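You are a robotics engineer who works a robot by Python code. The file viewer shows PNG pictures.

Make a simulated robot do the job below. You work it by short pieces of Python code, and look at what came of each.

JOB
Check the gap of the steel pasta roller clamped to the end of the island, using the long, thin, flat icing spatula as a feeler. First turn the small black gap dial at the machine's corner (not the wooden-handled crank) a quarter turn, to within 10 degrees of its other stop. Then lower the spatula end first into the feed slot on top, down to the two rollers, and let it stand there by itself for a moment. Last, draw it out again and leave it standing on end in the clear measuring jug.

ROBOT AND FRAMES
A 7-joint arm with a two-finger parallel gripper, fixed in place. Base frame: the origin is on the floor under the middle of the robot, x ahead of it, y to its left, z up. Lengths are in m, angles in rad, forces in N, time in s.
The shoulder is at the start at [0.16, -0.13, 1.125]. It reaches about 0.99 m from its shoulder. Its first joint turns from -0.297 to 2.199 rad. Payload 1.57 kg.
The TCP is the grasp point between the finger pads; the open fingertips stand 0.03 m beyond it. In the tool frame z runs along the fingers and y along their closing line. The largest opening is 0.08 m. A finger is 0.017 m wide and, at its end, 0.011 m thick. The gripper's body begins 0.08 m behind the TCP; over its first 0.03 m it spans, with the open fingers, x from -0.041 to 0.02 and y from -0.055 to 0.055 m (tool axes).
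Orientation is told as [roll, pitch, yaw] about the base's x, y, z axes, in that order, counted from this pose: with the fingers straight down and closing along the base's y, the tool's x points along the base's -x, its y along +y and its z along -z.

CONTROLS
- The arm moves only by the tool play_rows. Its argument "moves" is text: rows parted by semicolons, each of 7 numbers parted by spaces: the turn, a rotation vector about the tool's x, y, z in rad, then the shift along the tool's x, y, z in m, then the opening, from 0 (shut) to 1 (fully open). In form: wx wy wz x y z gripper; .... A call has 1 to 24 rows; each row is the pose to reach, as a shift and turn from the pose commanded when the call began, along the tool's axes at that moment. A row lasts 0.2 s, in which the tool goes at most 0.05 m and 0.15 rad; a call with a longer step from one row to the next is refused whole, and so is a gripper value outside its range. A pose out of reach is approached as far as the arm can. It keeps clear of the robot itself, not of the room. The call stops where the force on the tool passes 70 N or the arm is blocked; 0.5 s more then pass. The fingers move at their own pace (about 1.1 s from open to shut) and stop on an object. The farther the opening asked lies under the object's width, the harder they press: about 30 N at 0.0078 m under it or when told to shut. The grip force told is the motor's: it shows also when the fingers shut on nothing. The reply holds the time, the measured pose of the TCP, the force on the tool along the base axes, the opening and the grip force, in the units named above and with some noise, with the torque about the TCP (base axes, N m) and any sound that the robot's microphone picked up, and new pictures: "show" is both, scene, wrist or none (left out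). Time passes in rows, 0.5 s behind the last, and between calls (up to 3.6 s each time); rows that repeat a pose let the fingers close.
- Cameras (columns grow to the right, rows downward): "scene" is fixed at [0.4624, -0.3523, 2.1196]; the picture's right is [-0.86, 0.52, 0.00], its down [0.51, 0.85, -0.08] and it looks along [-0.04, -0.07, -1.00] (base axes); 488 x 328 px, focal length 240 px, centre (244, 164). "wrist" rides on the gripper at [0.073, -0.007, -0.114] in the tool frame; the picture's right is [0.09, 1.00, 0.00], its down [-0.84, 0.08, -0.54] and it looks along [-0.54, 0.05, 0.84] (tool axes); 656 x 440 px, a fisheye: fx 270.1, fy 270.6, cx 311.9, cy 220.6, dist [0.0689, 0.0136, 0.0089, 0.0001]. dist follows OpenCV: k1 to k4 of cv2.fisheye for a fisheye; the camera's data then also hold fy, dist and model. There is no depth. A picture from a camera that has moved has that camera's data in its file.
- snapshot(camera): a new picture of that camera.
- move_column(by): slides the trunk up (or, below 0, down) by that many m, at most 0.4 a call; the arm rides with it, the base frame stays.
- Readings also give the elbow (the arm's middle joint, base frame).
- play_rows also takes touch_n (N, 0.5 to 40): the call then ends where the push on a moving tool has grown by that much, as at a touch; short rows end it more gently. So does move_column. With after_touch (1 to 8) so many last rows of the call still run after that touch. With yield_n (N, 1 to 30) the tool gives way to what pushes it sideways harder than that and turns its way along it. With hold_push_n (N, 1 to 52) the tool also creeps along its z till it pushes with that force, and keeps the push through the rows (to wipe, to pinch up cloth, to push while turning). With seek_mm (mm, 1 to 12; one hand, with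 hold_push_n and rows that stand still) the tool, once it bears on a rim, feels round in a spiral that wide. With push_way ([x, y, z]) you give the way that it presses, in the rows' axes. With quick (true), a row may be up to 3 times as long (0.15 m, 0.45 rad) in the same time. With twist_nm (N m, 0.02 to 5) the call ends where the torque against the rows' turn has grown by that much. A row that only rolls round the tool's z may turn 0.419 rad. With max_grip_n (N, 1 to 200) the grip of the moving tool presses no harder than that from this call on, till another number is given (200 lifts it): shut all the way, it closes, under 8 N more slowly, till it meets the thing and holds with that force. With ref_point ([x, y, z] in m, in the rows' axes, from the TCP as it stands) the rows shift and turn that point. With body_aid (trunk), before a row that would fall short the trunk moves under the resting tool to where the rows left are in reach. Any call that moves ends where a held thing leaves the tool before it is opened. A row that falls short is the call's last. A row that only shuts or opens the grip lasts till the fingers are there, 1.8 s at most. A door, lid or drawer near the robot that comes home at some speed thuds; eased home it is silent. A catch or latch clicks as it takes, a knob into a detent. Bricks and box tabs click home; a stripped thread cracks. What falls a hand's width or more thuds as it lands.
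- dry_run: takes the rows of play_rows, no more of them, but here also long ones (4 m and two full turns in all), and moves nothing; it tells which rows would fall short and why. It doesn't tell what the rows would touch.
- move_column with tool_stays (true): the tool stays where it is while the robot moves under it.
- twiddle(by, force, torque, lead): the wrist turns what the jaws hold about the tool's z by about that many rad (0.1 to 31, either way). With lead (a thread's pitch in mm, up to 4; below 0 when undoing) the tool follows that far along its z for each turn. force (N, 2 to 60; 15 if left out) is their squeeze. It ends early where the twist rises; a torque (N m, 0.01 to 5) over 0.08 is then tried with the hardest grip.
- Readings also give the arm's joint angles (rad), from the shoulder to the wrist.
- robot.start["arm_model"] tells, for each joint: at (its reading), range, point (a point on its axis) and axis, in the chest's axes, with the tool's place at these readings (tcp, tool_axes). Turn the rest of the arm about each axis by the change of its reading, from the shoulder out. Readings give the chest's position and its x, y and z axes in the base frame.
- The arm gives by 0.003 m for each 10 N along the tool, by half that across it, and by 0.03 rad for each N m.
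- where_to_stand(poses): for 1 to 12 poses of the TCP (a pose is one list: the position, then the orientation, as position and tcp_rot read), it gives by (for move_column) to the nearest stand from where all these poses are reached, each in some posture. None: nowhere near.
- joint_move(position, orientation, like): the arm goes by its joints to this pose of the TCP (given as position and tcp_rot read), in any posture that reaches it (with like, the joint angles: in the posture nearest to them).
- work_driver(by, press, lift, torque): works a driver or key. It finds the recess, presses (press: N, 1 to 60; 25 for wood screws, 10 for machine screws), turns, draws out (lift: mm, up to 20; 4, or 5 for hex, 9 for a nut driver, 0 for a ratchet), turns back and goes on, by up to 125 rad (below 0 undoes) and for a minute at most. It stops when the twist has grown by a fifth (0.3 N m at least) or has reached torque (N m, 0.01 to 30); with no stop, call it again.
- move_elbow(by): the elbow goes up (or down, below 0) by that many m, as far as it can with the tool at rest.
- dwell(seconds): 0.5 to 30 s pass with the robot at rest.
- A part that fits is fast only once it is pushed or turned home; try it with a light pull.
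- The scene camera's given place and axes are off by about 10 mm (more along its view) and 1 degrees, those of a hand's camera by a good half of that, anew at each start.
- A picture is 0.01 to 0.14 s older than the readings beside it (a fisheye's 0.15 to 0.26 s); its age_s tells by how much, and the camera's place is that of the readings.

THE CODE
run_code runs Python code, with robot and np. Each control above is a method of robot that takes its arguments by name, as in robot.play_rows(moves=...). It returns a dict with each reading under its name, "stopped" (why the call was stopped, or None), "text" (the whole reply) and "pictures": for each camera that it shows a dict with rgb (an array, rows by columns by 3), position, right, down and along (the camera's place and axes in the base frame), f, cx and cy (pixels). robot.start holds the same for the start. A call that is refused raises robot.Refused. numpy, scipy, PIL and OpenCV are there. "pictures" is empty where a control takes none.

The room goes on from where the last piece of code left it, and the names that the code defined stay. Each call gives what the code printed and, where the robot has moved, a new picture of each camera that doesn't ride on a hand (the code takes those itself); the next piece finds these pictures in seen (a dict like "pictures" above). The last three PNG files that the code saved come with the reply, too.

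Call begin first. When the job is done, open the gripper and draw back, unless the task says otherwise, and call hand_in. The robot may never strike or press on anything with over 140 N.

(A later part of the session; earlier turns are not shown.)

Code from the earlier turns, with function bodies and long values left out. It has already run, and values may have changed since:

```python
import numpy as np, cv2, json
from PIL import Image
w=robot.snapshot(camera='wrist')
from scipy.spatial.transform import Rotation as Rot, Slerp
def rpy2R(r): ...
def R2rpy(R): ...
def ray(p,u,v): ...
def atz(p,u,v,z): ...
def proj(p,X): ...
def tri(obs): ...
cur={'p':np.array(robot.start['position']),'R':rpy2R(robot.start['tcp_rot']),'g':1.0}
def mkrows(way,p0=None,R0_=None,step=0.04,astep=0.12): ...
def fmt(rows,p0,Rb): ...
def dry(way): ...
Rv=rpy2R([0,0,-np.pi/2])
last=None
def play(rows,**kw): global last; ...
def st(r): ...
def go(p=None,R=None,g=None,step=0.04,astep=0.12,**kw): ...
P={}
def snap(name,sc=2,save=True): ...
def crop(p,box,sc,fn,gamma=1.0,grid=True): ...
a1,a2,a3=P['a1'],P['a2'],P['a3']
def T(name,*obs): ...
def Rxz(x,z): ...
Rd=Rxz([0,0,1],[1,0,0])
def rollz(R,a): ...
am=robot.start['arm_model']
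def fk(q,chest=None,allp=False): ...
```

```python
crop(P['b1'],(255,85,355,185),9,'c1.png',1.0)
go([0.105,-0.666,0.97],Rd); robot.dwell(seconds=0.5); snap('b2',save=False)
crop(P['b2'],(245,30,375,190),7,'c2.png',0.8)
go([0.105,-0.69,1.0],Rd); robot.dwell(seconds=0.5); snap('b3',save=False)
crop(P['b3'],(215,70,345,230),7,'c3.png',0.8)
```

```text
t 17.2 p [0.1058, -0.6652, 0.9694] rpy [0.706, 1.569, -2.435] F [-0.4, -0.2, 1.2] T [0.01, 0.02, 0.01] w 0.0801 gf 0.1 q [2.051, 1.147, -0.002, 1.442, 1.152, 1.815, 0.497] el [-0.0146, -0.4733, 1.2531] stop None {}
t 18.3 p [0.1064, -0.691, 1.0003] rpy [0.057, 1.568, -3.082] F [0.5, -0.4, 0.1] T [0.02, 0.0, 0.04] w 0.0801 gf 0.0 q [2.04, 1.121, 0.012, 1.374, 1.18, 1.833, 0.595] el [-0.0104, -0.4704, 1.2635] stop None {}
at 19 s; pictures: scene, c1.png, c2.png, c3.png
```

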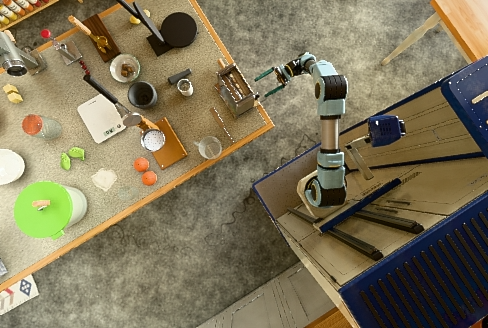

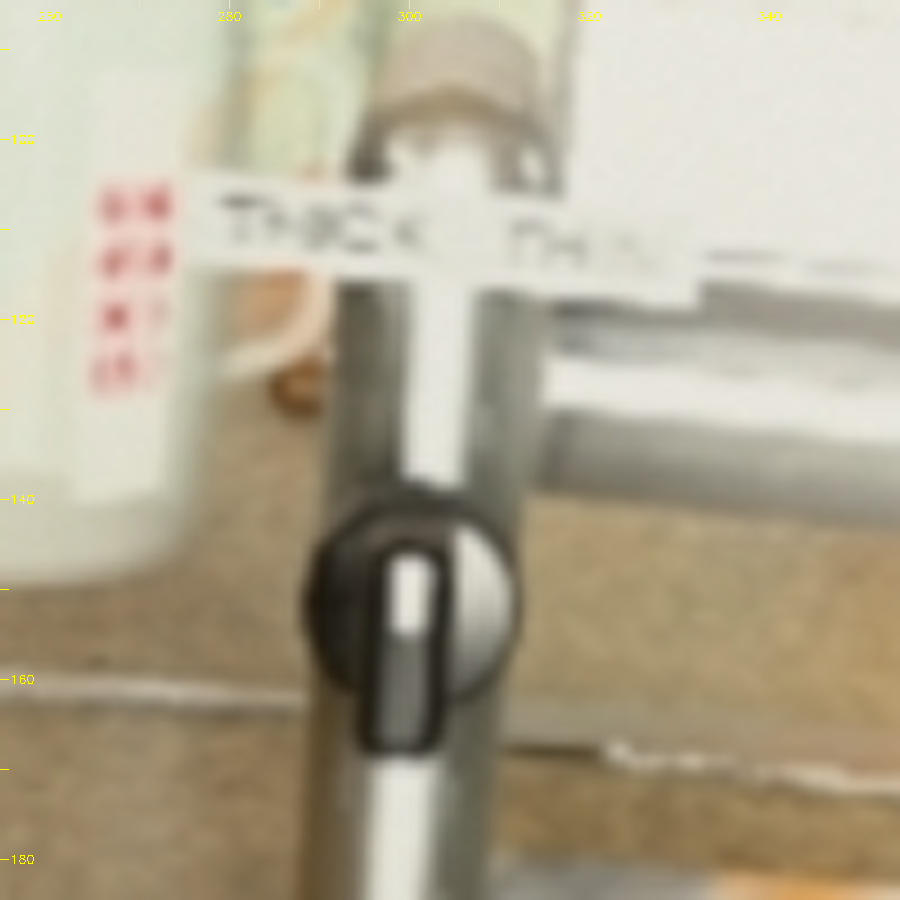

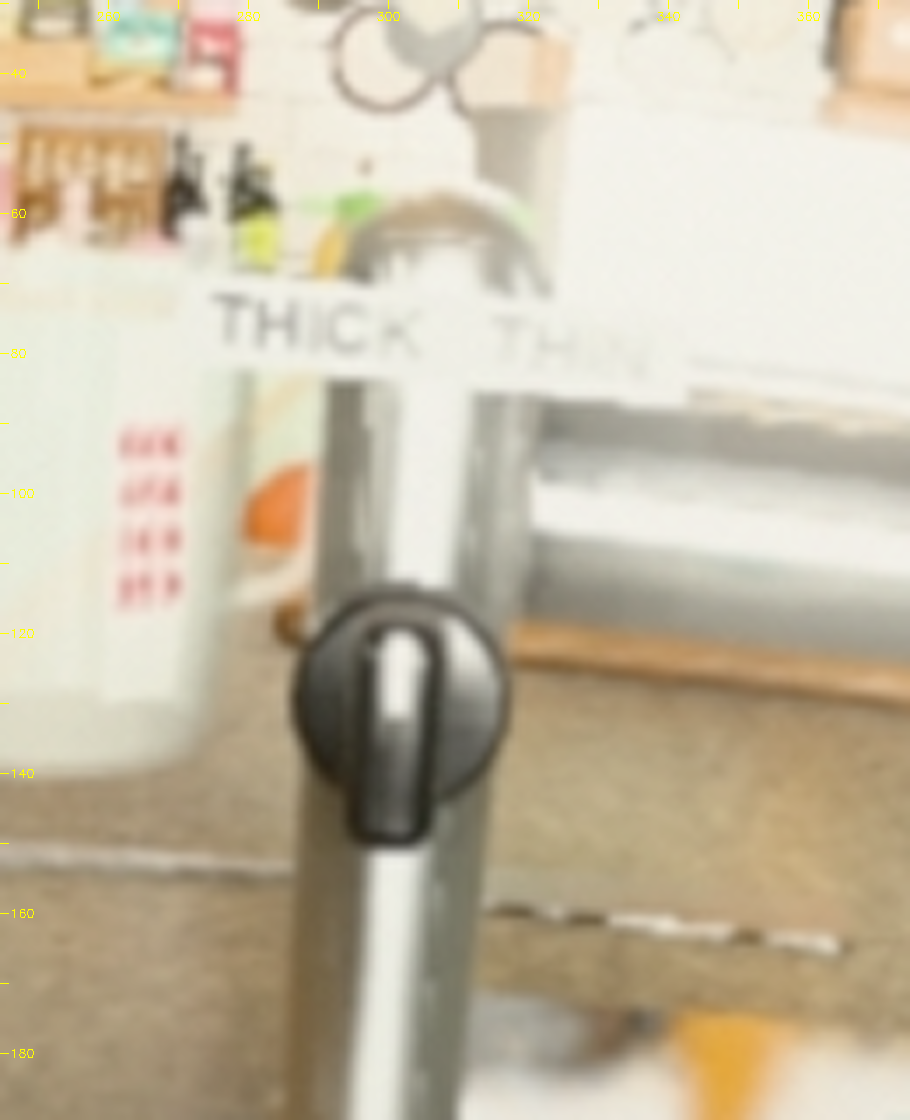

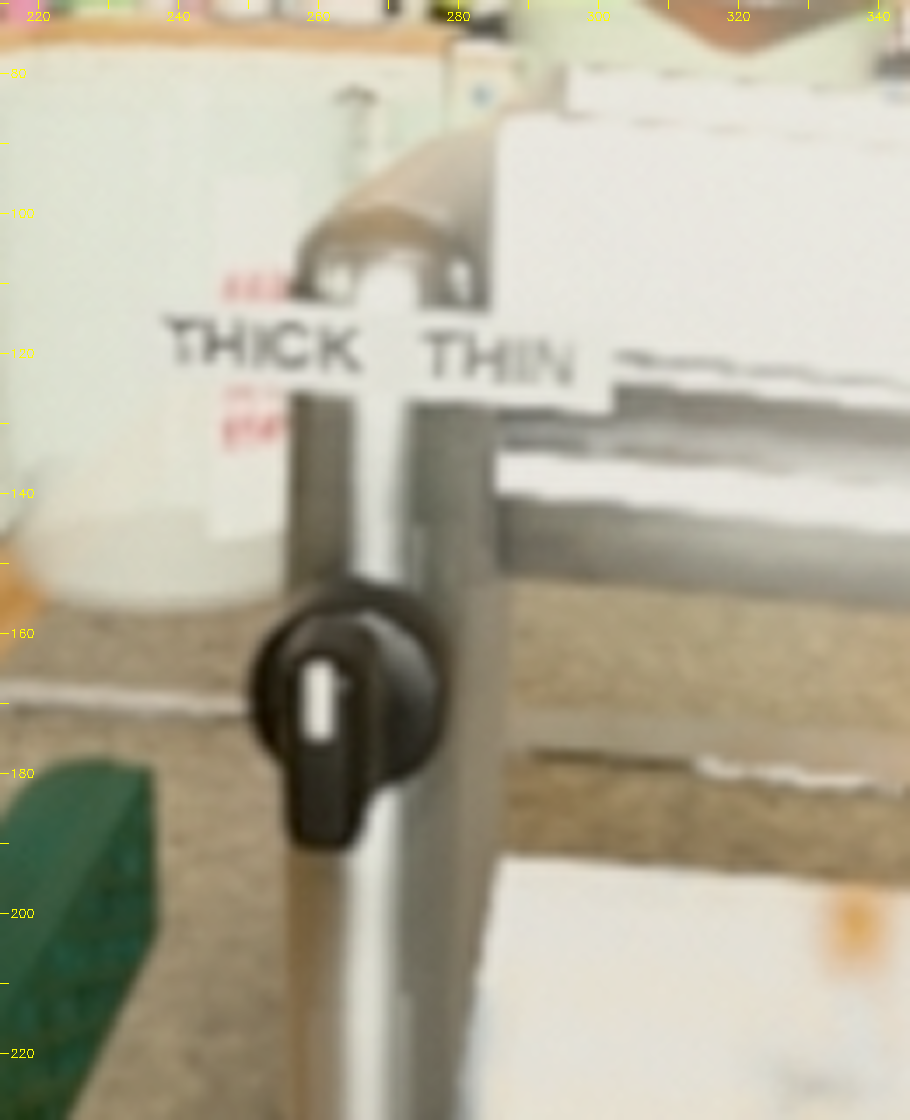

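```python
b1,b2,b3=P['b1'],P['b2'],P['b3']
def T(name,*obs):
    X,e=tri(obs); print(name,X.round(4),np.array(e).tolist()); return X
T('mark bottom',(b1,299.5,155),(b2,301,131.5),(b3,260,175))
T('mark top',(b1,300,146.3),(b2,301.8,120),(b3,259.8,164))
T('mark top+a',(b1,300,146.3),(b2,301.8,120),(b3,259.8,164),(a3,257.5,39.5),(a2,248,163))
T('fin bottom',(b1,298.5,168),(b2,300,150),(b3,260.7,191))
T('disc',(b1,300.3,152.3),(b2,301.7,130),(b3,263.5,169.3))
for n,p in P.items():
    print(n,p['position'],p['along'],p['age_s'])
r=robot.snapshot(camera='wrist'); print(r.keys()); print(r['text'])
```

```text
mark bottom [ 0.1623 -0.6564  0.9977] [[0.9, 0.5], [0.6, 1.4], [-1.8, -1.9]]
mark top [ 0.1638 -0.6561  1.0049] [[0.9, 0.4], [0.4, 1.2], [-1.5, -1.6]]
mark top+a [ 0.1525 -0.6605  1.0091] [[6.3, 0.1], [7.9, -1.0], [2.2, -1.0], [-2.2, -5.1], [1.6, -5.1]]
fin bottom [ 0.1636 -0.6566  0.9851] [[1.1, 0.9], [0.5, 1.2], [-1.9, -2.2]]
disc [ 0.1792 -0.6564  0.9946] [[0.6, 0.2], [0.4, 1.1], [-1.3, -1.3]]
a1 [ 0.3567 -0.5458  1.363 ] [ 0.0483 -0.5432 -0.8382] 0.221
a2 [ 0.2178 -0.5456  1.3132] [ 0.0475 -0.5427 -0.8386] 0.215
a3 [ 0.2135 -0.6843  1.3125] [ 0.0482 -0.5422 -0.8389] 0.226
b1 [-0.0533 -0.6589  1.0733] [ 0.8394 -0.0503 -0.541 ] 0.217
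b2 [-0.0068 -0.6587  1.0419] [ 0.8392 -0.0509 -0.5414] 0.228
b3 [-0.0067 -0.686   1.072 ] [ 0.8388 -0.0514 -0.542 ] 0.225
dict_keys(['stopped', 'text', 'taken', 'pictures'])
taken
at 19 s; pictures: none, as the robot has not moved
```

```python
for i,(p,a) in enumerate([([0.085,-0.66,0.995],0),([0.085,-0.66,0.995],0.75),([0.085,-0.66,0.995],1.5),([0.085,-0.66,0.995],-0.75),([0.085,-0.66,0.995],-1.5)]):
    go(p,rollz(Rd,a)); robot.dwell(seconds=0.6); snap('r%d'%i,save=False)
go([0.085,-0.66,0.995],Rd)
ims=[]
for i in range(5):
    p=P['r%d'%i]; u,v=proj(p,[0.165,-0.658,0.997]).astype(int)
    ims.append(crop(p,(u-30,v-30,u+30,v+30),8,'tmp.png',0.8)); print(i,u-30,v-30)
Image.fromarray(np.vstack([np.hstack(ims[:3]),np.hstack(ims[3:]+[ims[0]*0])])).save('c1.png')
Image.fromarray(P['r2']['rgb']).save('c2.png');Image.fromarray(P['r4']['rgb']).save('c3.png')
```

```text
t 19.3 p [0.0859, -0.6602, 0.9955] rpy [0.589, 1.567, -2.556] F [-0.6, -0.1, 0.5] T [0.0, 0.01, -0.01] w 0.0801 gf 0.2 q [2.07, 1.098, -0.024, 1.45, 1.148, 1.859, 0.522] el [-0.0219, -0.4614, 1.2699] stop None {}
t 21.7 p [0.0855, -0.6605, 0.9964] rpy [-1.566, 0.818, 1.579] F [0.0, -0.1, -1.3] T [0.01, -0.02, 0.02] w 0.0801 gf 0.0 q [2.018, 1.101, -0.105, 1.447, 1.19, 1.909, 1.257] el [-0.0055, -0.4692, 1.2711] stop None {}
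t 24.2 p [0.0867, -0.662, 0.9962] rpy [-1.571, 0.075, 1.574] F [0.5, 0.3, 0.7] T [0.0, -0.02, -0.01] w 0.0801 gf 0.1 q [1.993, 1.115, -0.14, 1.438, 1.213, 1.932, 1.991] el [-0.0004, -0.4718, 1.2674] stop None {}
t 29.0 p [0.0859, -0.66, 0.9969] rpy [1.574, 0.816, -1.567] F [-0.6, -0.2, -0.7] T [-0.03, 0.03, 0.0] w 0.0801 gf 0.1 q [2.073, 1.103, -0.016, 1.445, 1.145, 1.859, -0.23] el [-0.0273, -0.462, 1.2717] stop None {}
t 31.3 p [0.0863, -0.662, 0.9949] rpy [1.569, 0.068, -1.569] F [0.0, 0.4, -0.4] T [0.0, 0.0, 0.0] w 0.0801 gf 0.0 q [2.096, 1.107, 0.019, 1.443, 1.121, 1.834, -0.969] el [-0.0276, -0.4558, 1.27] stop None {}
t 34.9 p [0.0869, -0.6623, 0.994] rpy [-2.83, 1.566, 0.313] F [0.0, 0.5, 0.6] T [0.01, 0.0, -0.01] w 0.0801 gf 0.0 q [1.976, 1.121, -0.166, 1.44, 1.234, 1.951, 0.489] el [0.0022, -0.4776, 1.265] stop None {}
0 279 129
1 277 132
2 278 138
3 282 130
4 286 129
at 35 s; pictures: scene, c1.png, c2.png, c3.png
```

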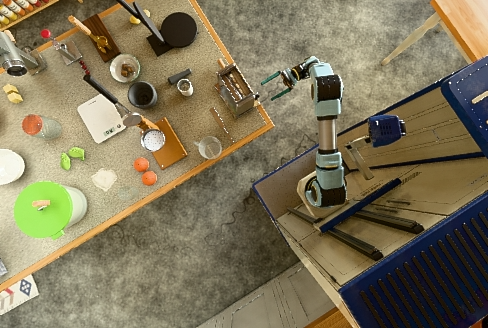

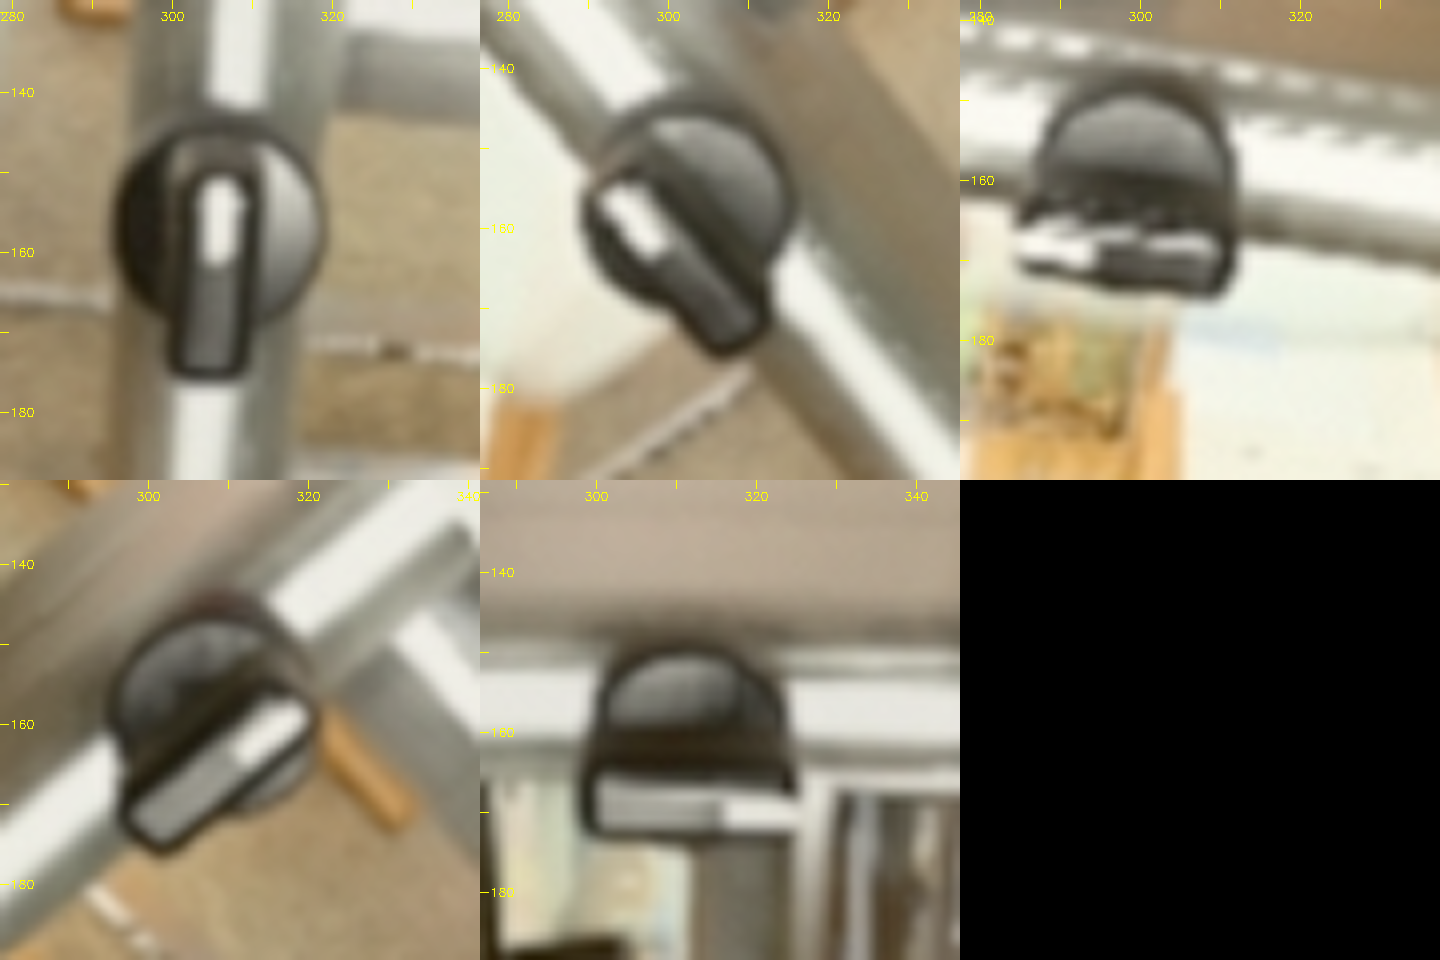

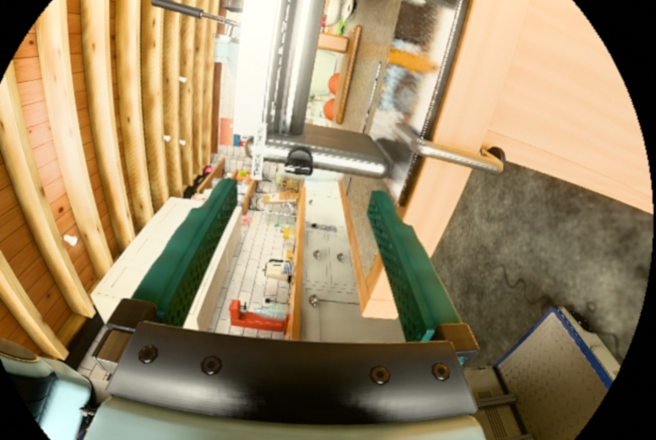

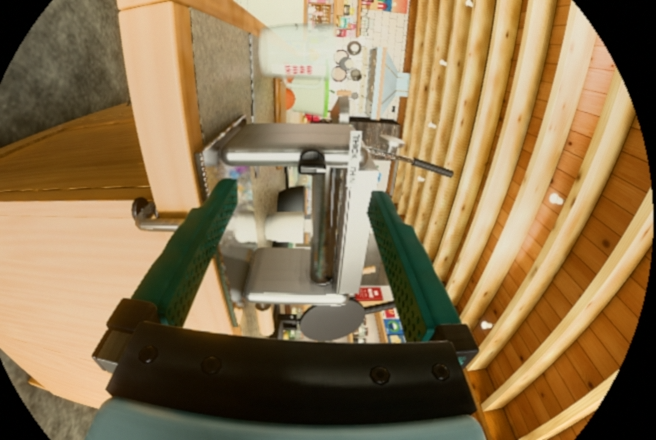

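```python
from scipy.optimize import least_squares
from scipy.sparse import lil_matrix
mask=np.zeros((440,656),np.uint8); cv2.circle(mask,(312,220),325,255,-1)
cv2.fillPoly(mask,[np.array([(85,440),(88,345),(125,290),(185,200),(222,172),(243,175),(243,212),(192,322),(398,335),(362,212),(366,185),(392,185),(420,222),(485,325),(490,440)])],0)
sift=cv2.SIFT_create(3000,contrastThreshold=0.02)
FE={}
def feats(n):
    if n not in FE:
        g=cv2.cvtColor(P[n]['rgb'],cv2.COLOR_RGB2GRAY)
        k,d=sift.detectAndCompute(g,mask); FE[n]=(np.array([x.pt for x in k])-0.25,d)
    return FE[n]
def rays_cam(p,uv):
    x=(uv[:,0]-p['cx'])/p['f']; y=(uv[:,1]-p['cy'])/p['fy']; td=np.hypot(x,y); t=td.copy(); k=p['dist']
    for _ in range(15):
        t-=(t*(1+k[0]*t**2+k[1]*t**4+k[2]*t**6+k[3]*t**8)-td)/(1+3*k[0]*t**2+5*k[1]*t**4+7*k[2]*t**6+9*k[3]*t**8)
    s=np.sin(t)/np.maximum(td,1e-9)
    return np.stack([x*s,y*s,np.cos(t)],1)
def camR(p):
    M=np.stack([p['right'],p['down'],p['along']],1); U,_,V=np.linalg.svd(M); return U@V
bf=cv2.BFMatcher()
def pairs_for(names):
    out=[]
    for i in range(len(names)):
        for j in range(i+1,len(names)):
            (k1,d1),(k2,d2)=feats(names[i]),feats(names[j])
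            m=[a for a,b in bf.knnMatch(d1,d2,k=2) if a.distance<0.75*b.distance]
            if len(m)<8: continue
            u1=k1[[a.queryIdx for a in m]];u2=k2[[a.trainIdx for a in m]]
            p1,p2=P[names[i]],P[names[j]]
            c1,c2=rays_cam(p1,u1),rays_cam(p2,u2)
            w1,w2=c1@camR(p1).T,c2@camR(p2).T
            b=p2['position']-p1['position']; b/=np.linalg.norm(b)
            e=epi(w1,w2,b)
            ok=(np.abs(e)<0.04)&((w1*w2).sum(1)>0.6)
            if ok.sum()>=8: out.append((i,j,c1[ok],c2[ok]))
    return out
def epi(w1,w2,b):
    n1=np.cross(b,w1);n2=np.cross(b,w2)
    return (n1*w2).sum(1)/np.sqrt((n1**2).sum(1)+(n2**2).sum(1)+1e-4)
names=list(P.keys()); prs=pairs_for(names)
print([(names[i],names[j],len(a)) for i,j,a,b in prs])
# hand-picked points: name -> list of (view,u,v)
man={'mb':[('b1',299.5,155),('b2',301,131.5),('b3',260,175),('r0',305.3,161.5),('r1',298.8,162.6),('r2',294,168.6),('r3',311.5,163.7),('r4',315.7,169.3)],
     'fb':[('r0',304.5,175),('r1',309.5,173.5),('r2',310,171.7),('r3',299,174),('r4',299,168.7),('b1',298.5,167.5),('b2',300,149.5),('b3',260.7,190.5)],
     'corner':[('a1',184.5,40),('a2',263,36)],'sc2':[('a1',424,231),('a2',490.5,248),('a3',521,190)],
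     'hnl':[('a1',172,167),('a2',272,190),('a3',283,52)],
     'mt':[('b1',300,146.3),('b2',301.8,120),('b3',259.8,164),('r0',305.8,150.7),('r1',292.5,155.2),('r2',284.5,167.7),('r3',319,157.8),('r4',325,169.5),('a3',257.5,39.5),('a2',248,163)]}
def solveBA(names,prs,man,sp=0.001,sr=0.002):
    N=len(names); mk=list(man)
    X0=np.array([tri([(P[n],u,v) for n,u,v in man[k]])[0] for k in mk])
    Rs0=[camR(P[n]) for n in names]; ts0=[P[n]['position'] for n in names]
    mc={k:[(names.index(n),rays_cam(P[n],np.array([[u,v]]))[0]) for n,u,v in man[k]] for k in mk}
    def poses(x):
        dR=Rot.from_rotvec(x[:3]).as_matrix(); v=x[6:6+6*N].reshape(N,6)
        return [Rot.from_rotvec(v[i,:3]).as_matrix()@Rs0[i]@dR for i in range(N)],[ts0[i]+Rs0[i]@x[3:6]+v[i,3:] for i in range(N)],v
    def res(x):
        Rs,ts,v=poses(x); out=[]
        for i,j,c1,c2 in prs:
            b=ts[j]-ts[i];b=b/np.linalg.norm(b)
            e=epi(c1@Rs[i].T,c2@Rs[j].T,b)*270/0.7
            out.append(np.sign(e)*np.sqrt(np.log1p(e**2)))
        X=x[6+6*N:].reshape(-1,3)
        for a,k in enumerate(mk):
            for i,c in mc[k]:
                d=Rs[i].T@(X[a]-ts[i]);d/=np.linalg.norm(d); out.append((d-c)*270/0.5)
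        out+= [v[:,:3].ravel()/sr,v[:,3:].ravel()/sp,x[:3]/0.012,x[3:6]/0.006]
        return np.concatenate(out)
    x0=np.r_[np.zeros(6+6*N),X0.ravel()]
    s=least_squares(res,x0,x_scale=0.001,max_nfev=60)
    cov=np.linalg.inv(s.jac.T@s.jac)
    Rs,ts,v=poses(s.x)
    print('mount',s.x[:6].round(4),'sd',np.sqrt(np.diag(cov))[:6].round(4))
    print('view sd',v.std(0).round(4))
    for a,k in enumerate(mk): print(k,s.x[6+6*N+3*a:9+6*N+3*a].round(4))
    return s.x[:6],Rs,ts
mount,Rs,ts=solveBA(names,prs,man)
```

```text
[('a1', 'a2', 754), ('a1', 'a3', 509), ('a1', 'r2', 40), ('a1', 'r3', 18), ('a1', 'r4', 10), ('a2', 'a3', 738), ('a2', 'r2', 41), ('a2', 'r3', 17), ('a2', 'r4', 9), ('b1', 'b2', 432), ('b1', 'b3', 569), ('b1', 'r0', 686), ('b1', 'r1', 176), ('b1', 'r2', 45), ('b1', 'r3', 147), ('b1', 'r4', 69), ('b2', 'b3', 422), ('b2', 'r0', 515), ('b2', 'r1', 147), ('b2', 'r2', 61), ('b2', 'r3', 128), ('b2', 'r4', 57), ('b3', 'r0', 594), ('b3', 'r1', 169), ('b3', 'r2', 44), ('b3', 'r3', 109), ('b3', 'r4', 50), ('r0', 'r1', 169), ('r0', 'r2', 55), ('r0', 'r3', 150), ('r0', 'r4', 60), ('r1', 'r2', 100), ('r1', 'r3', 54), ('r1', 'r4', 46), ('r2', 'r3', 83), ('r2', 'r4', 51), ('r3', 'r4', 113)]
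mount [ 0.009  -0.0005  0.0016  0.0062 -0.0007  0.0002] sd [0.0009 0.0009 0.0012 0.0005 0.0009 0.0022]
view sd [0.0007 0.001  0.0008 0.0008 0.0009 0.0005]
mb [ 0.1591 -0.6618  1.0018]
fb [ 0.1601 -0.662   0.9899]
corner [ 0.1524 -0.5106  0.9004]
sc2 [ 0.6216 -0.8252  0.924 ]
hnl [ 0.1924 -0.6746  1.0526]
mt [ 0.1593 -0.6617  1.0091]
at 35 s; pictures: none, as the robot has not moved
```

```python
def fixp(p,Rr=None,t=None):
    q=dict(p); Rc=camR(p)
    if Rr is None:
        Rr=Rc@Rot.from_rotvec(mount[:3]).as_matrix(); t=p['position']+Rc@mount[3:6]
    q['position']=t;q['right'],q['down'],q['along']=Rr.T; return q
C={n:fixp(P[n],Rs[i],ts[i]) for i,n in enumerate(names)}
# camera in tool frame
W0=w['pictures']['wrist']; Rt0=rpy2R(robot.start['tcp_rot']); pt0=np.array(robot.start['position'])
Rct=Rt0.T@camR(W0); tct=Rt0.T@(W0['position']-pt0); print(Rct.T.round(4),tct.round(4))
camT=dict(W0); camT['position']=tct; camT['right'],camT['down'],camT['along']=Rct.T
camTf=fixp(camT); print(camTf['position'])
for c in (camT,camTf):
    print([proj(c,X).round(1) for X in ([0.0085,-0.04,0.03],[0.0085,0.04,0.03],[-0.0085,-0.04,0.03],[-0.0085,0.04,0.03],[0,0,0])])
def TT(name,*obs): return T(name,*[(C[n],u,v) for n,u,v in obs])
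TT('disc',('b1',300.3,152.3),('b2',301.7,130),('b3',263.5,169.3),('r0',305.7,157.5),('r1',302,157.7),('r2',299,161),('r3',307.7,159),('r4',311.5,161.5))
TT('hnr',('a1',240,168),('a2',353,197),('a3',382,61))
for n,pts in (('a2',[(272,190),(353,197),(333,294),(272,291)]),('a3',[(283,52),(382,61),(354,210),(277,204)])):
    print(n,[atz(C[n],u,v,1.0526).round(4).tolist() for u,v in pts])
print([atz(C['a3'],u,v,0.9).round(4).tolist() for u,v in [(267,5),(262,150),(262,300)]])
crop(P['r0'],(190,150,420,240),6,'c1.png')
```

```text
[[ 0.0928  0.9957  0.0027]
 [-0.8373  0.0795 -0.5409]
 [-0.5388  0.048   0.8411]] [ 0.0723 -0.0069 -0.1129]
[ 0.07339073 -0.00085471 -0.11236684]
[array([245.6, 174.8]), array([381.3, 186.6]), array([246.3, 200.4]), array([375.4, 211.1]), array([312.9, 220.6])]
[array([235.4, 178.7]), array([371.4, 189.9]), array([236.7, 204.2]), array([365.9, 214.5]), array([300.6, 224.5])]
disc [ 0.1763 -0.6619  0.9987] [[-0.2, -0.4], [-0.2, -0.0], [0.6, 0.3], [-0.1, -0.4], [0.4, 0.3], [0.3, 0.6], [0.8, 0.0], [-0.3, -0.1]]
hnr [ 0.2822 -0.6739  1.0493] [[-1.4, 0.9], [1.3, -2.0], [0.2, 1.4]]
a2 [[0.1926, -0.6745, 1.0526], [0.2805, -0.6749, 1.0526], [0.2796, -0.8287, 1.0526], [0.1935, -0.831, 1.0526]]
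a3 [[0.1923, -0.6747, 1.0526], [0.281, -0.6728, 1.0526], [0.2793, -0.8292, 1.0526], [0.1934, -0.8295, 1.0526]]
[[0.1503, -0.6057, 0.9], [0.1512, -0.8193, 0.9], [0.1469, -1.171, 0.9]]
at 35 s; pictures: c1.png
```

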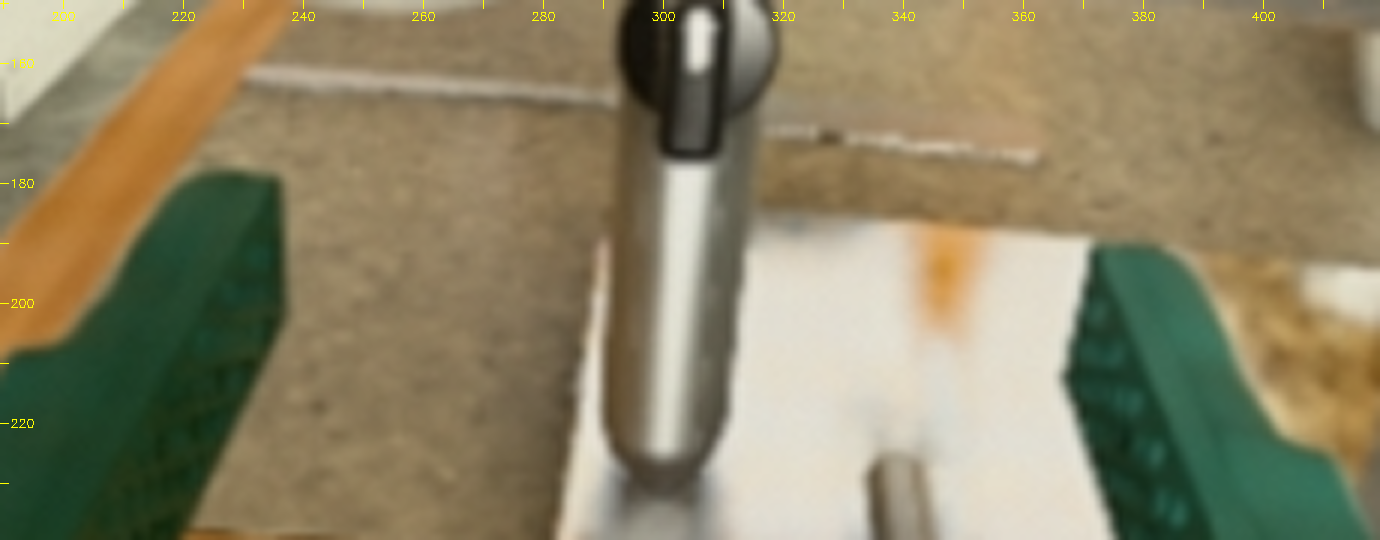

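```python
def snapc(name,**kw):
    p=snap(name,**kw); C[name]=fixp(p); return C[name]
D=np.array([0.143,-0.6618,0.999])
go([0.11,D[1],D[2]],Rd,0.35)
go(g=0.35)
go(D,Rd,0.35,step=0.01,touch_n=5)
r=robot.dwell(seconds=0.6); st(r)
p=snapc('d1',save=False); crop(p,(220,120,400,260),6,'c1.png',0.8)
```

```text
t 35.9 p [0.1116, -0.6639, 0.9996] rpy [2.379, 1.569, -0.762] F [0.8, -0.1, 0.6] T [0.0, 0.02, -0.01] w 0.0282 gf 0.2 q [1.958, 1.087, -0.131, 1.494, 1.236, 1.897, 0.48] el [0.0141, -0.4749, 1.2764] stop None {}
t 36.2 p [0.1115, -0.6639, 0.9995] rpy [2.079, 1.573, -1.062] F [-0.6, -0.8, -0.5] T [0.04, -0.03, 0.0] w 0.0282 gf 0.0 q [1.958, 1.087, -0.131, 1.494, 1.236, 1.897, 0.48] el [0.0141, -0.4749, 1.2764] stop None {}
t 38.0 p [0.1459, -0.6625, 1.0003] rpy [2.462, 1.567, -0.677] F [0.4, 0.0, -0.3] T [0.0, 0.04, 0.01] w 0.0282 gf 0.0 q [1.934, 1.056, -0.087, 1.56, 1.248, 1.834, 0.466] el [0.0275, -0.4771, 1.2889] stop None {}
t 38.6 p [0.1457, -0.6625, 1.0001] rpy [2.081, 1.571, -1.063] F [-0.2, 0.2, 0.1] T [-0.01, -0.03, 0.01] w 0.0282 gf 0.1 q [1.934, 1.056, -0.087, 1.56, 1.248, 1.834, 0.466] el [0.0275, -0.4771, 1.2889] stop None {}
at 39 s; pictures: scene, c1.png
```

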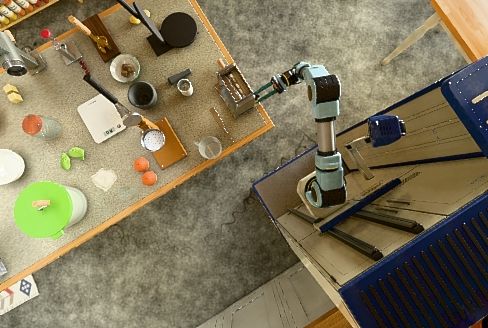

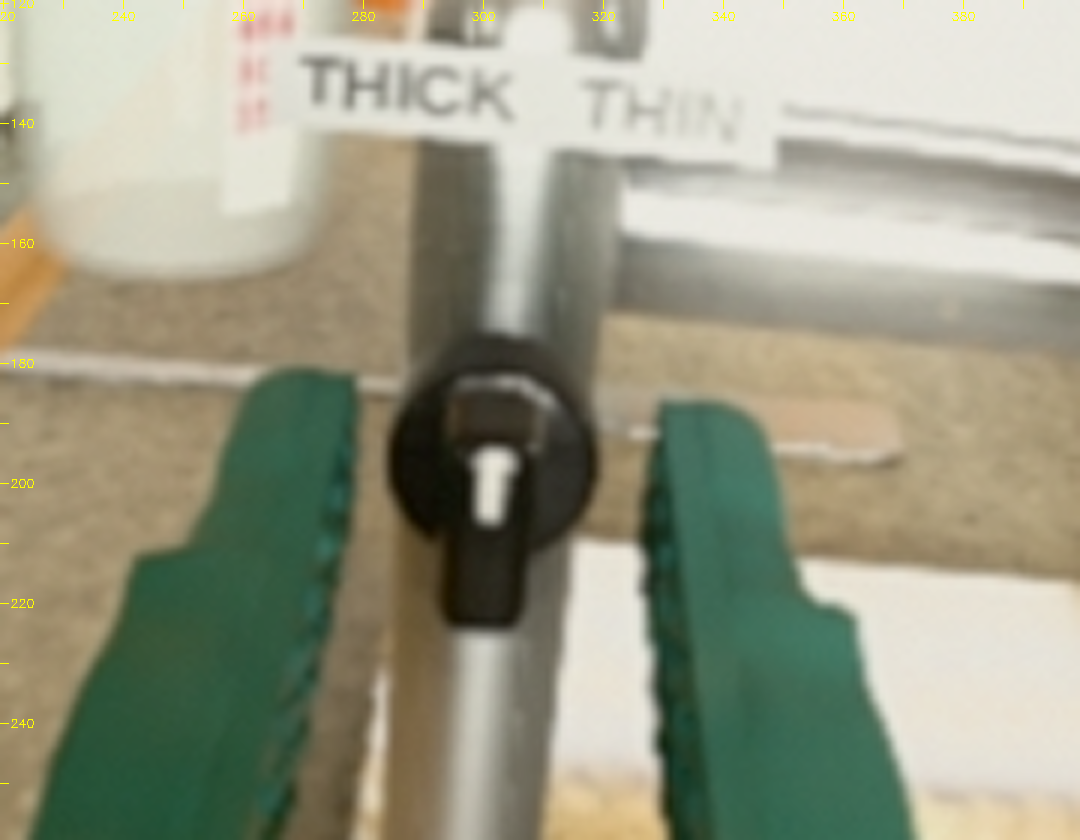

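```python
def sync(n=3,verbose=True):
    global last
    rs=[robot.dwell(seconds=0.5) for _ in range(n)]; last=rs[-1]
    cur['p']=np.mean([r['position'] for r in rs],0)
    cur['R']=Rot.from_matrix([rpy2R(r['tcp_rot']) for r in rs]).mean().as_matrix()
    F=np.mean([r['ft_force'] for r in rs],0);Tq=np.mean([r['torque'] for r in rs],0)
    if verbose: print('sync',cur['p'].round(4),'F',F.round(2),'T',Tq.round(3),'w',np.mean([r['grip_width'] for r in rs]).round(4),'gf',last['grip_force'])
    return F,Tq
sync(); print(cur['R'].round(4))
go([0.1425,-0.6618,0.999],Rd,0.35)
sync()
r=go(g=0.0,max_grip_n=20)
sync()
p=snapc('d2',save=False); crop(p,(220,120,400,260),6,'c1.png',0.8)
```

```text
sync [ 0.1457 -0.6625  1.0001] F [-0.03  0.23  0.57] T [0.017 0.01  0.013] w 0.0282 gf 0.0
[[-1.0e-04  1.6e-03  1.0e+00]
 [ 1.0e-04 -1.0e+00  1.6e-03]
 [ 1.0e+00  1.0e-04  1.0e-04]]
t 40.7 p [0.1412, -0.661, 0.9977] rpy [1.995, 1.573, -1.142] F [-0.6, -0.4, 0.0] T [0.02, 0.0, -0.02] w 0.0282 gf 0.1 q [1.939, 1.065, -0.089, 1.55, 1.243, 1.84, 0.466] el [0.0233, -0.4747, 1.2856] stop None {}
sync [ 0.1413 -0.6609  0.9978] F [0.23 0.17 0.23] T [-0.01   0.017 -0.01 ] w 0.0282 gf 0.0
t 43.9 p [0.1412, -0.6604, 0.9974] rpy [-1.696, 1.569, 1.444] F [-0.6, 2.4, -0.1] T [-0.02, 0.0, 0.01] w 0.0091 gf 18.4 q [1.939, 1.065, -0.089, 1.553, 1.243, 1.838, 0.466] el [0.0245, -0.4738, 1.2849] stop None {}
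sync [ 0.1412 -0.6604  0.9974] F [0.03 1.77 0.03] T [-0.013 -0.01  -0.033] w 0.0091 gf 18.1
at 45 s; pictures: scene, c1.png
```

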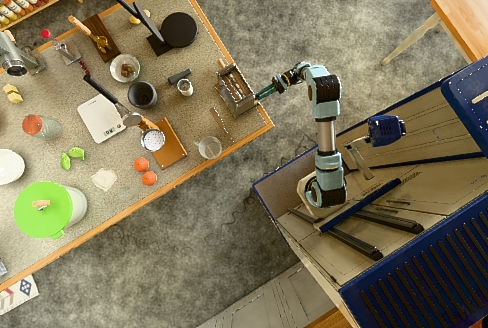

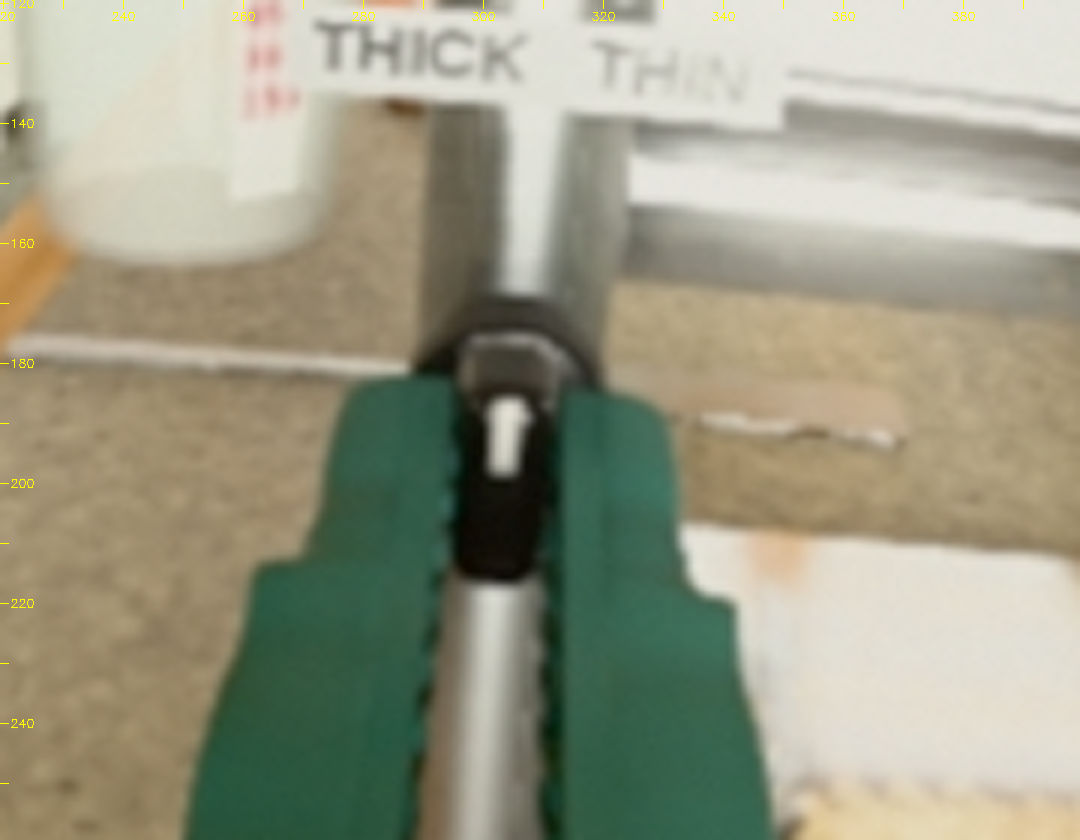

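```python
def roll_now():
    R=cur['R']; return np.arctan2(-R[1,0],R[2,0])
r=go(cur['p']+[0,0.0003,0.001],rollz(cur['R'],0.15),0.0,astep=0.03,twist_nm=0.2)
print(r['text'])
sync(); print(np.degrees(roll_now()))
p=snapc('d3',save=False); crop(p,(220,120,400,260),6,'c1.png',0.8)
```

```text
t 46.7 p [0.1412, -0.66, 0.9974] rpy [-1.571, 1.426, 1.574] F [1.3, 5.8, -0.6] T [-0.06, -0.07, -0.05] w 0.0091 gf 18.1 q [1.932, 1.065, -0.101, 1.553, 1.246, 1.845, 0.607] el [0.0247, -0.4773, 1.2867] stop None {}
time: 46.7
position: [0.1412, -0.66, 0.9974]
tcp_rot: [-1.571, 1.426, 1.574]
ft_force: [1.3, 5.8, -0.6]
torque: [-0.06, -0.07, -0.05]
grip_width: 0.0091
grip_force: 18.1
joint angles: [1.932, 1.065, -0.101, 1.553, 1.246, 1.845, 0.607]
elbow: [0.0247, -0.4773, 1.2867]
joints allow a turn about the tool's z of: [2.443, -3.665]
trunk travel left (down, up): [-0.7, 0.09]
chest position: [0.1604, -0.0003, 1.1248]
chest axes: [[1.0, 0.0, -0.0001], [0.0, 1.0, 0.0005], [0.0001, -0.0005, 1.0]]
sync [ 0.1412 -0.66    0.9974] F [ 0.2   5.73 -0.1 ] T [-0.04  -0.077 -0.043] w 0.0091 gf 18.0
8.410767428542712
at 48 s; pictures: scene, c1.png
```

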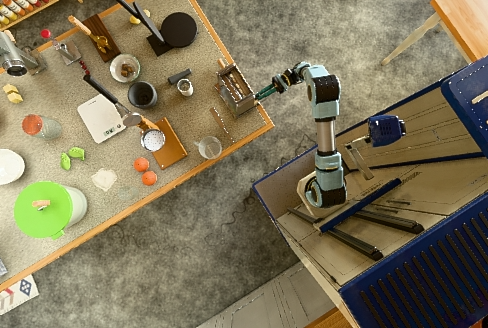

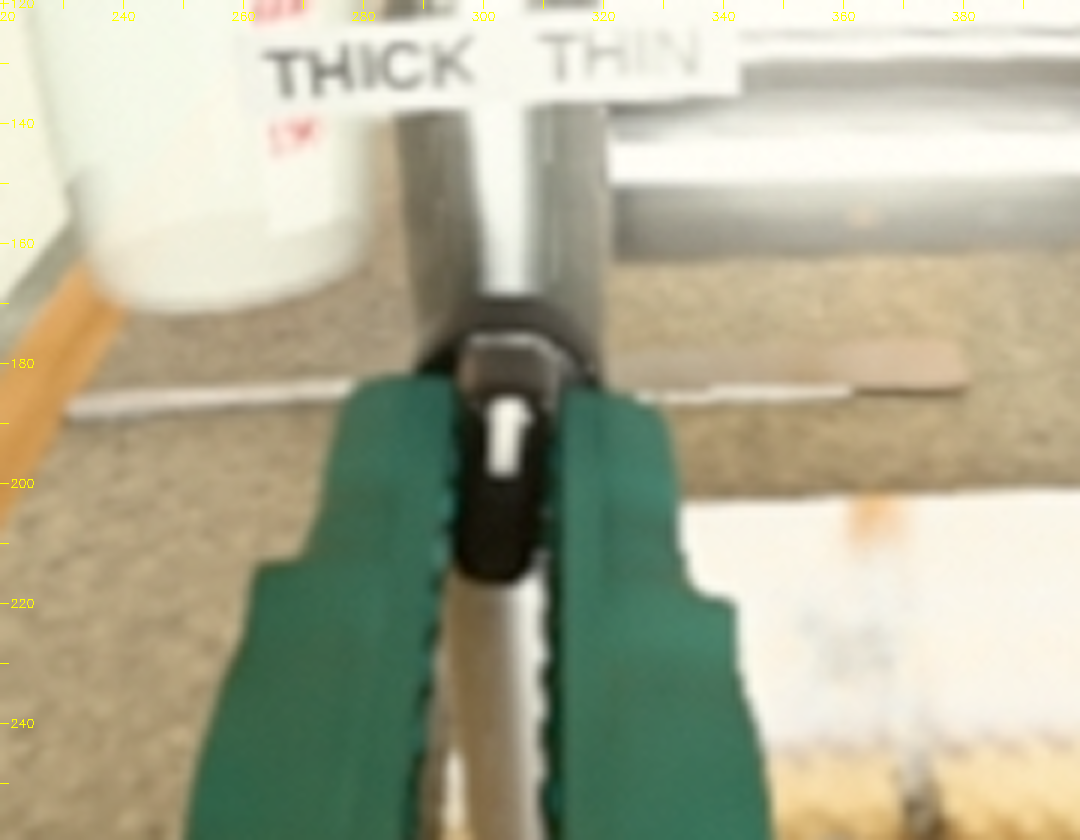

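```python
cax=np.array([0.0,-0.6603,0.999])
def turnstep(da,F,tw=0.2,astep=0.03):
    p=cur['p'].copy(); d=p-cax; d[0]=0
    d2=Rot.from_rotvec([da,0,0]).apply(d); corr=np.array([0,F[1],F[2]])*0.00012
    cax[:]+=corr*0.5
    r=play(mkrows([(p+(d2-d)+corr,rollz(cur['R'],da),0.0)],astep=astep),twist_nm=tw)
    Rm=rpy2R(r['tcp_rot']); r2=robot.dwell(seconds=0.5)
    print('roll %.1f'%np.degrees(np.arctan2(-Rm[1,0],Rm[2,0])),r2['position'],'F',r2['ft_force'],'T',r2['torque'],'w',r2['grip_width'],r['stopped'],[l for l in r['text'].split('\n') if 'sound' in l or 'hear' in l or 'click' in l])
    return r,np.array(r2['ft_force'])
F=np.array([0.2,5.7,-0.1])
for i in range(8):
    r,F=turnstep(0.15,F)
    if r['stopped'] or np.linalg.norm(F)>15: break
p=snapc('d4',save=False); crop(p,(220,120,400,260),6,'c1.png',0.8)
```

```text
roll 17.1 [0.1407, -0.6594, 0.9967] F [1.1, 3.1, 0.2] T [-0.04, 0.06, -0.02] w 0.0091 None []
roll 25.7 [0.1407, -0.6591, 0.9969] F [1.1, -2.0, 0.8] T [0.01, 0.09, 0.03] w 0.0091 None []
roll 34.5 [0.1419, -0.66, 0.9984] F [2.6, 0.9, -3.8] T [-0.03, 0.07, -0.01] w 0.0091 None []
roll 43.2 [0.1419, -0.6598, 0.9986] F [2.6, 4.5, -3.8] T [-0.02, 0.14, -0.03] w 0.0091 None []
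roll 51.6 [0.1419, -0.6595, 0.9989] F [1.9, 2.3, 0.2] T [-0.01, 0.01, -0.05] w 0.0091 None []
roll 60.1 [0.1422, -0.658, 0.9993] F [2.6, 2.0, -0.4] T [-0.01, 0.11, -0.01] w 0.0091 None []
roll 68.5 [0.1422, -0.6579, 0.9996] F [1.3, -2.9, 0.7] T [-0.01, 0.14, 0.02] w 0.0091 None []
roll 77.1 [0.141, -0.6594, 0.9991] F [1.2, 0.6, -6.7] T [0.04, -0.02, -0.02] w 0.0091 None []
at 63 s; pictures: scene, c1.png
```

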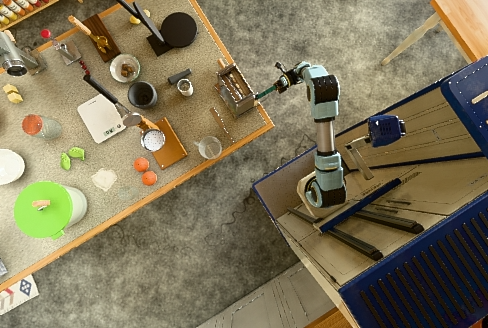

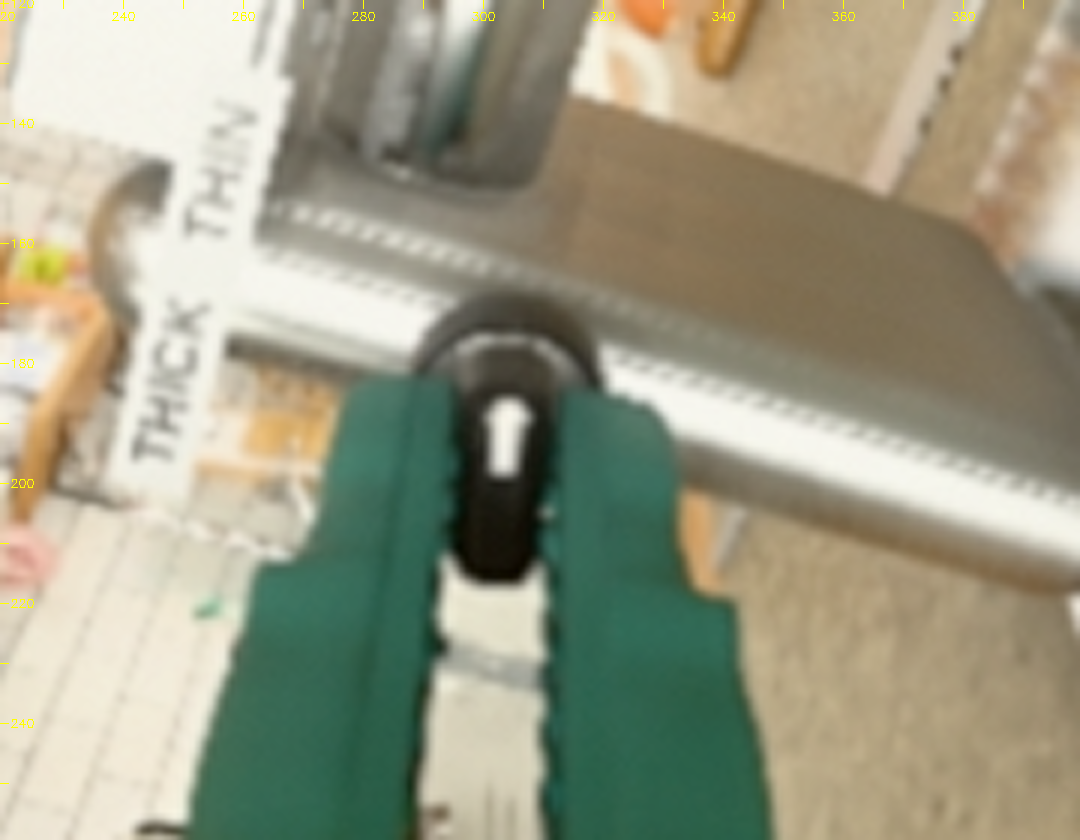

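```python
for i in range(7):
    r,F=turnstep(0.05,F*0.5,tw=0.12,astep=0.017)
    if r['stopped'] or np.linalg.norm(F)>15 or abs(r['torque'][0])>0.12: break
print(r['text'])
p=snapc('d5',save=False); crop(p,(220,120,400,260),6,'c1.png',0.8)
```

```text
roll 80.1 [0.141, -0.6594, 0.9992] F [0.8, 4.9, -3.4] T [-0.05, 0.05, 0.28] w 0.0091 None []
roll 83.0 [0.141, -0.6594, 0.9993] F [-0.3, 2.2, -1.7] T [0.0, 0.06, 0.26] w 0.0091 None []
roll 85.7 [0.141, -0.6593, 0.9994] F [-0.1, 2.8, -5.9] T [-0.05, 0.03, -0.03] w 0.0091 None []
roll 88.6 [0.141, -0.6593, 0.9995] F [1.2, -2.8, -1.7] T [-0.01, 0.04, 0.0] w 0.0091 None []
STOP/short: stopped in row 3: the torque grew by the amount asked; the commanded pose is now the measured one 
 time: 69.2
position: [0.141, -0.6594, 0.9996]
tcp_rot: [-1.571, 0.0, 1.576]
ft_force: [1.2, 2.4, -2.3]
torque: [-0.16, 0.01, -0.07]
grip_width: 0.0092
grip_force: 18.1
joint angles: [1.953, 1.056, -0.07, 1.56, 1.225, 1.827, 2.039]
elbow: [0.0179, -0.472, 1.2901]
joints allow a turn about the tool's z of: [0.873, -5.061]
trunk travel left (down, up): [-0.7, 0.09]
chest position: [0.16, 0.0002, 1.1243]
chest axes: [[1.0, 0.0, 0.0], [0.0, 1.0, 0.0005], [0.0, -0.0005, 1.0]]
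stopped in row 3: the torque grew by the amount asked; the commanded pose is now the measured one
roll 90.0 [0.141, -0.6595, 0.9996] F [0.2, 1.7, -1.7] T [-0.16, 0.02, 0.04] w 0.0091 stopped in row 3: the torque grew by the amount asked; the commanded pose is now the measured one []
time: 69.2
position: [0.141, -0.6594, 0.9996]
tcp_rot: [-1.571, 0.0, 1.576]
ft_force: [1.2, 2.4, -2.3]
torque: [-0.16, 0.01, -0.07]
grip_width: 0.0092
grip_force: 18.1
joint angles: [1.953, 1.056, -0.07, 1.56, 1.225, 1.827, 2.039]
elbow: [0.0179, -0.472, 1.2901]
joints allow a turn about the tool's z of: [0.873, -5.061]
trunk travel left (down, up): [-0.7, 0.09]
chest position: [0.16, 0.0002, 1.1243]
chest axes: [[1.0, 0.0, 0.0], [0.0, 1.0, 0.0005], [0.0, -0.0005, 1.0]]
stopped in row 3: the torque grew by the amount asked; the commanded pose is now the measured one
at 70 s; pictures: scene, c1.png
```

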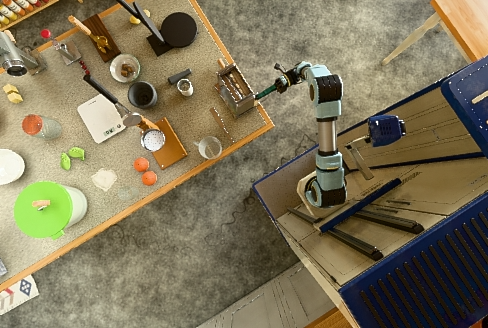

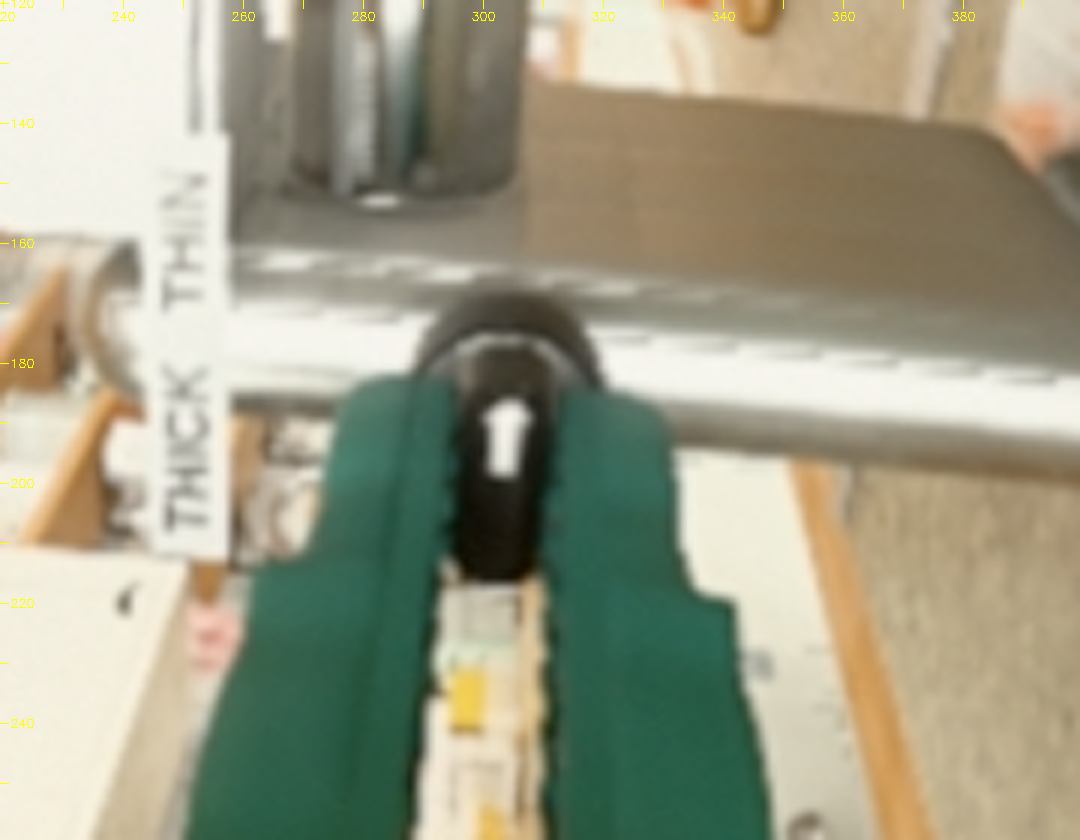

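```python
go(g=0.3)
go(cur['p']+[-0.055,0,0],step=0.015)
go([0.085,-0.66,0.98],Rd,1.0)
sync()
p=snapc('d6',save=True); crop(p,(245,70,375,190),7,'c1.png',0.8)
```

```text
t 70.3 p [0.1434, -0.6583, 1.0003] rpy [-1.571, 0.0, 1.576] F [0.1, -0.4, 0.6] T [-0.02, 0.03, -0.05] w 0.0237 gf 0.1 q [1.953, 1.054, -0.07, 1.562, 1.225, 1.827, 2.039] el [0.0221, -0.4725, 1.2901] stop None {}
t 71.6 p [0.0871, -0.6584, 0.9999] rpy [-1.571, -0.002, 1.576] F [-0.4, 0.7, -0.3] T [0.04, 0.0, -0.02] w 0.0237 gf 0.1 q [2.025, 1.094, -0.094, 1.459, 1.18, 1.906, 2.073] el [-0.006, -0.4646, 1.2748] stop None {}
t 74.9 p [0.0861, -0.6577, 0.9813] rpy [1.211, 1.569, -1.928] F [0.2, 0.9, -0.1] T [0.0, 0.02, -0.01] w 0.0799 gf 0.1 q [2.072, 1.133, -0.024, 1.44, 1.136, 1.855, 0.499] el [-0.0271, -0.4655, 1.2629] stop None {}
sync [ 0.086  -0.6584  0.9807] F [ 0.27 -0.27 -0.17] T [ 0.    -0.003 -0.007] w 0.0799 gf 0.1
at 76 s; pictures: scene, d6.png, c1.png
```

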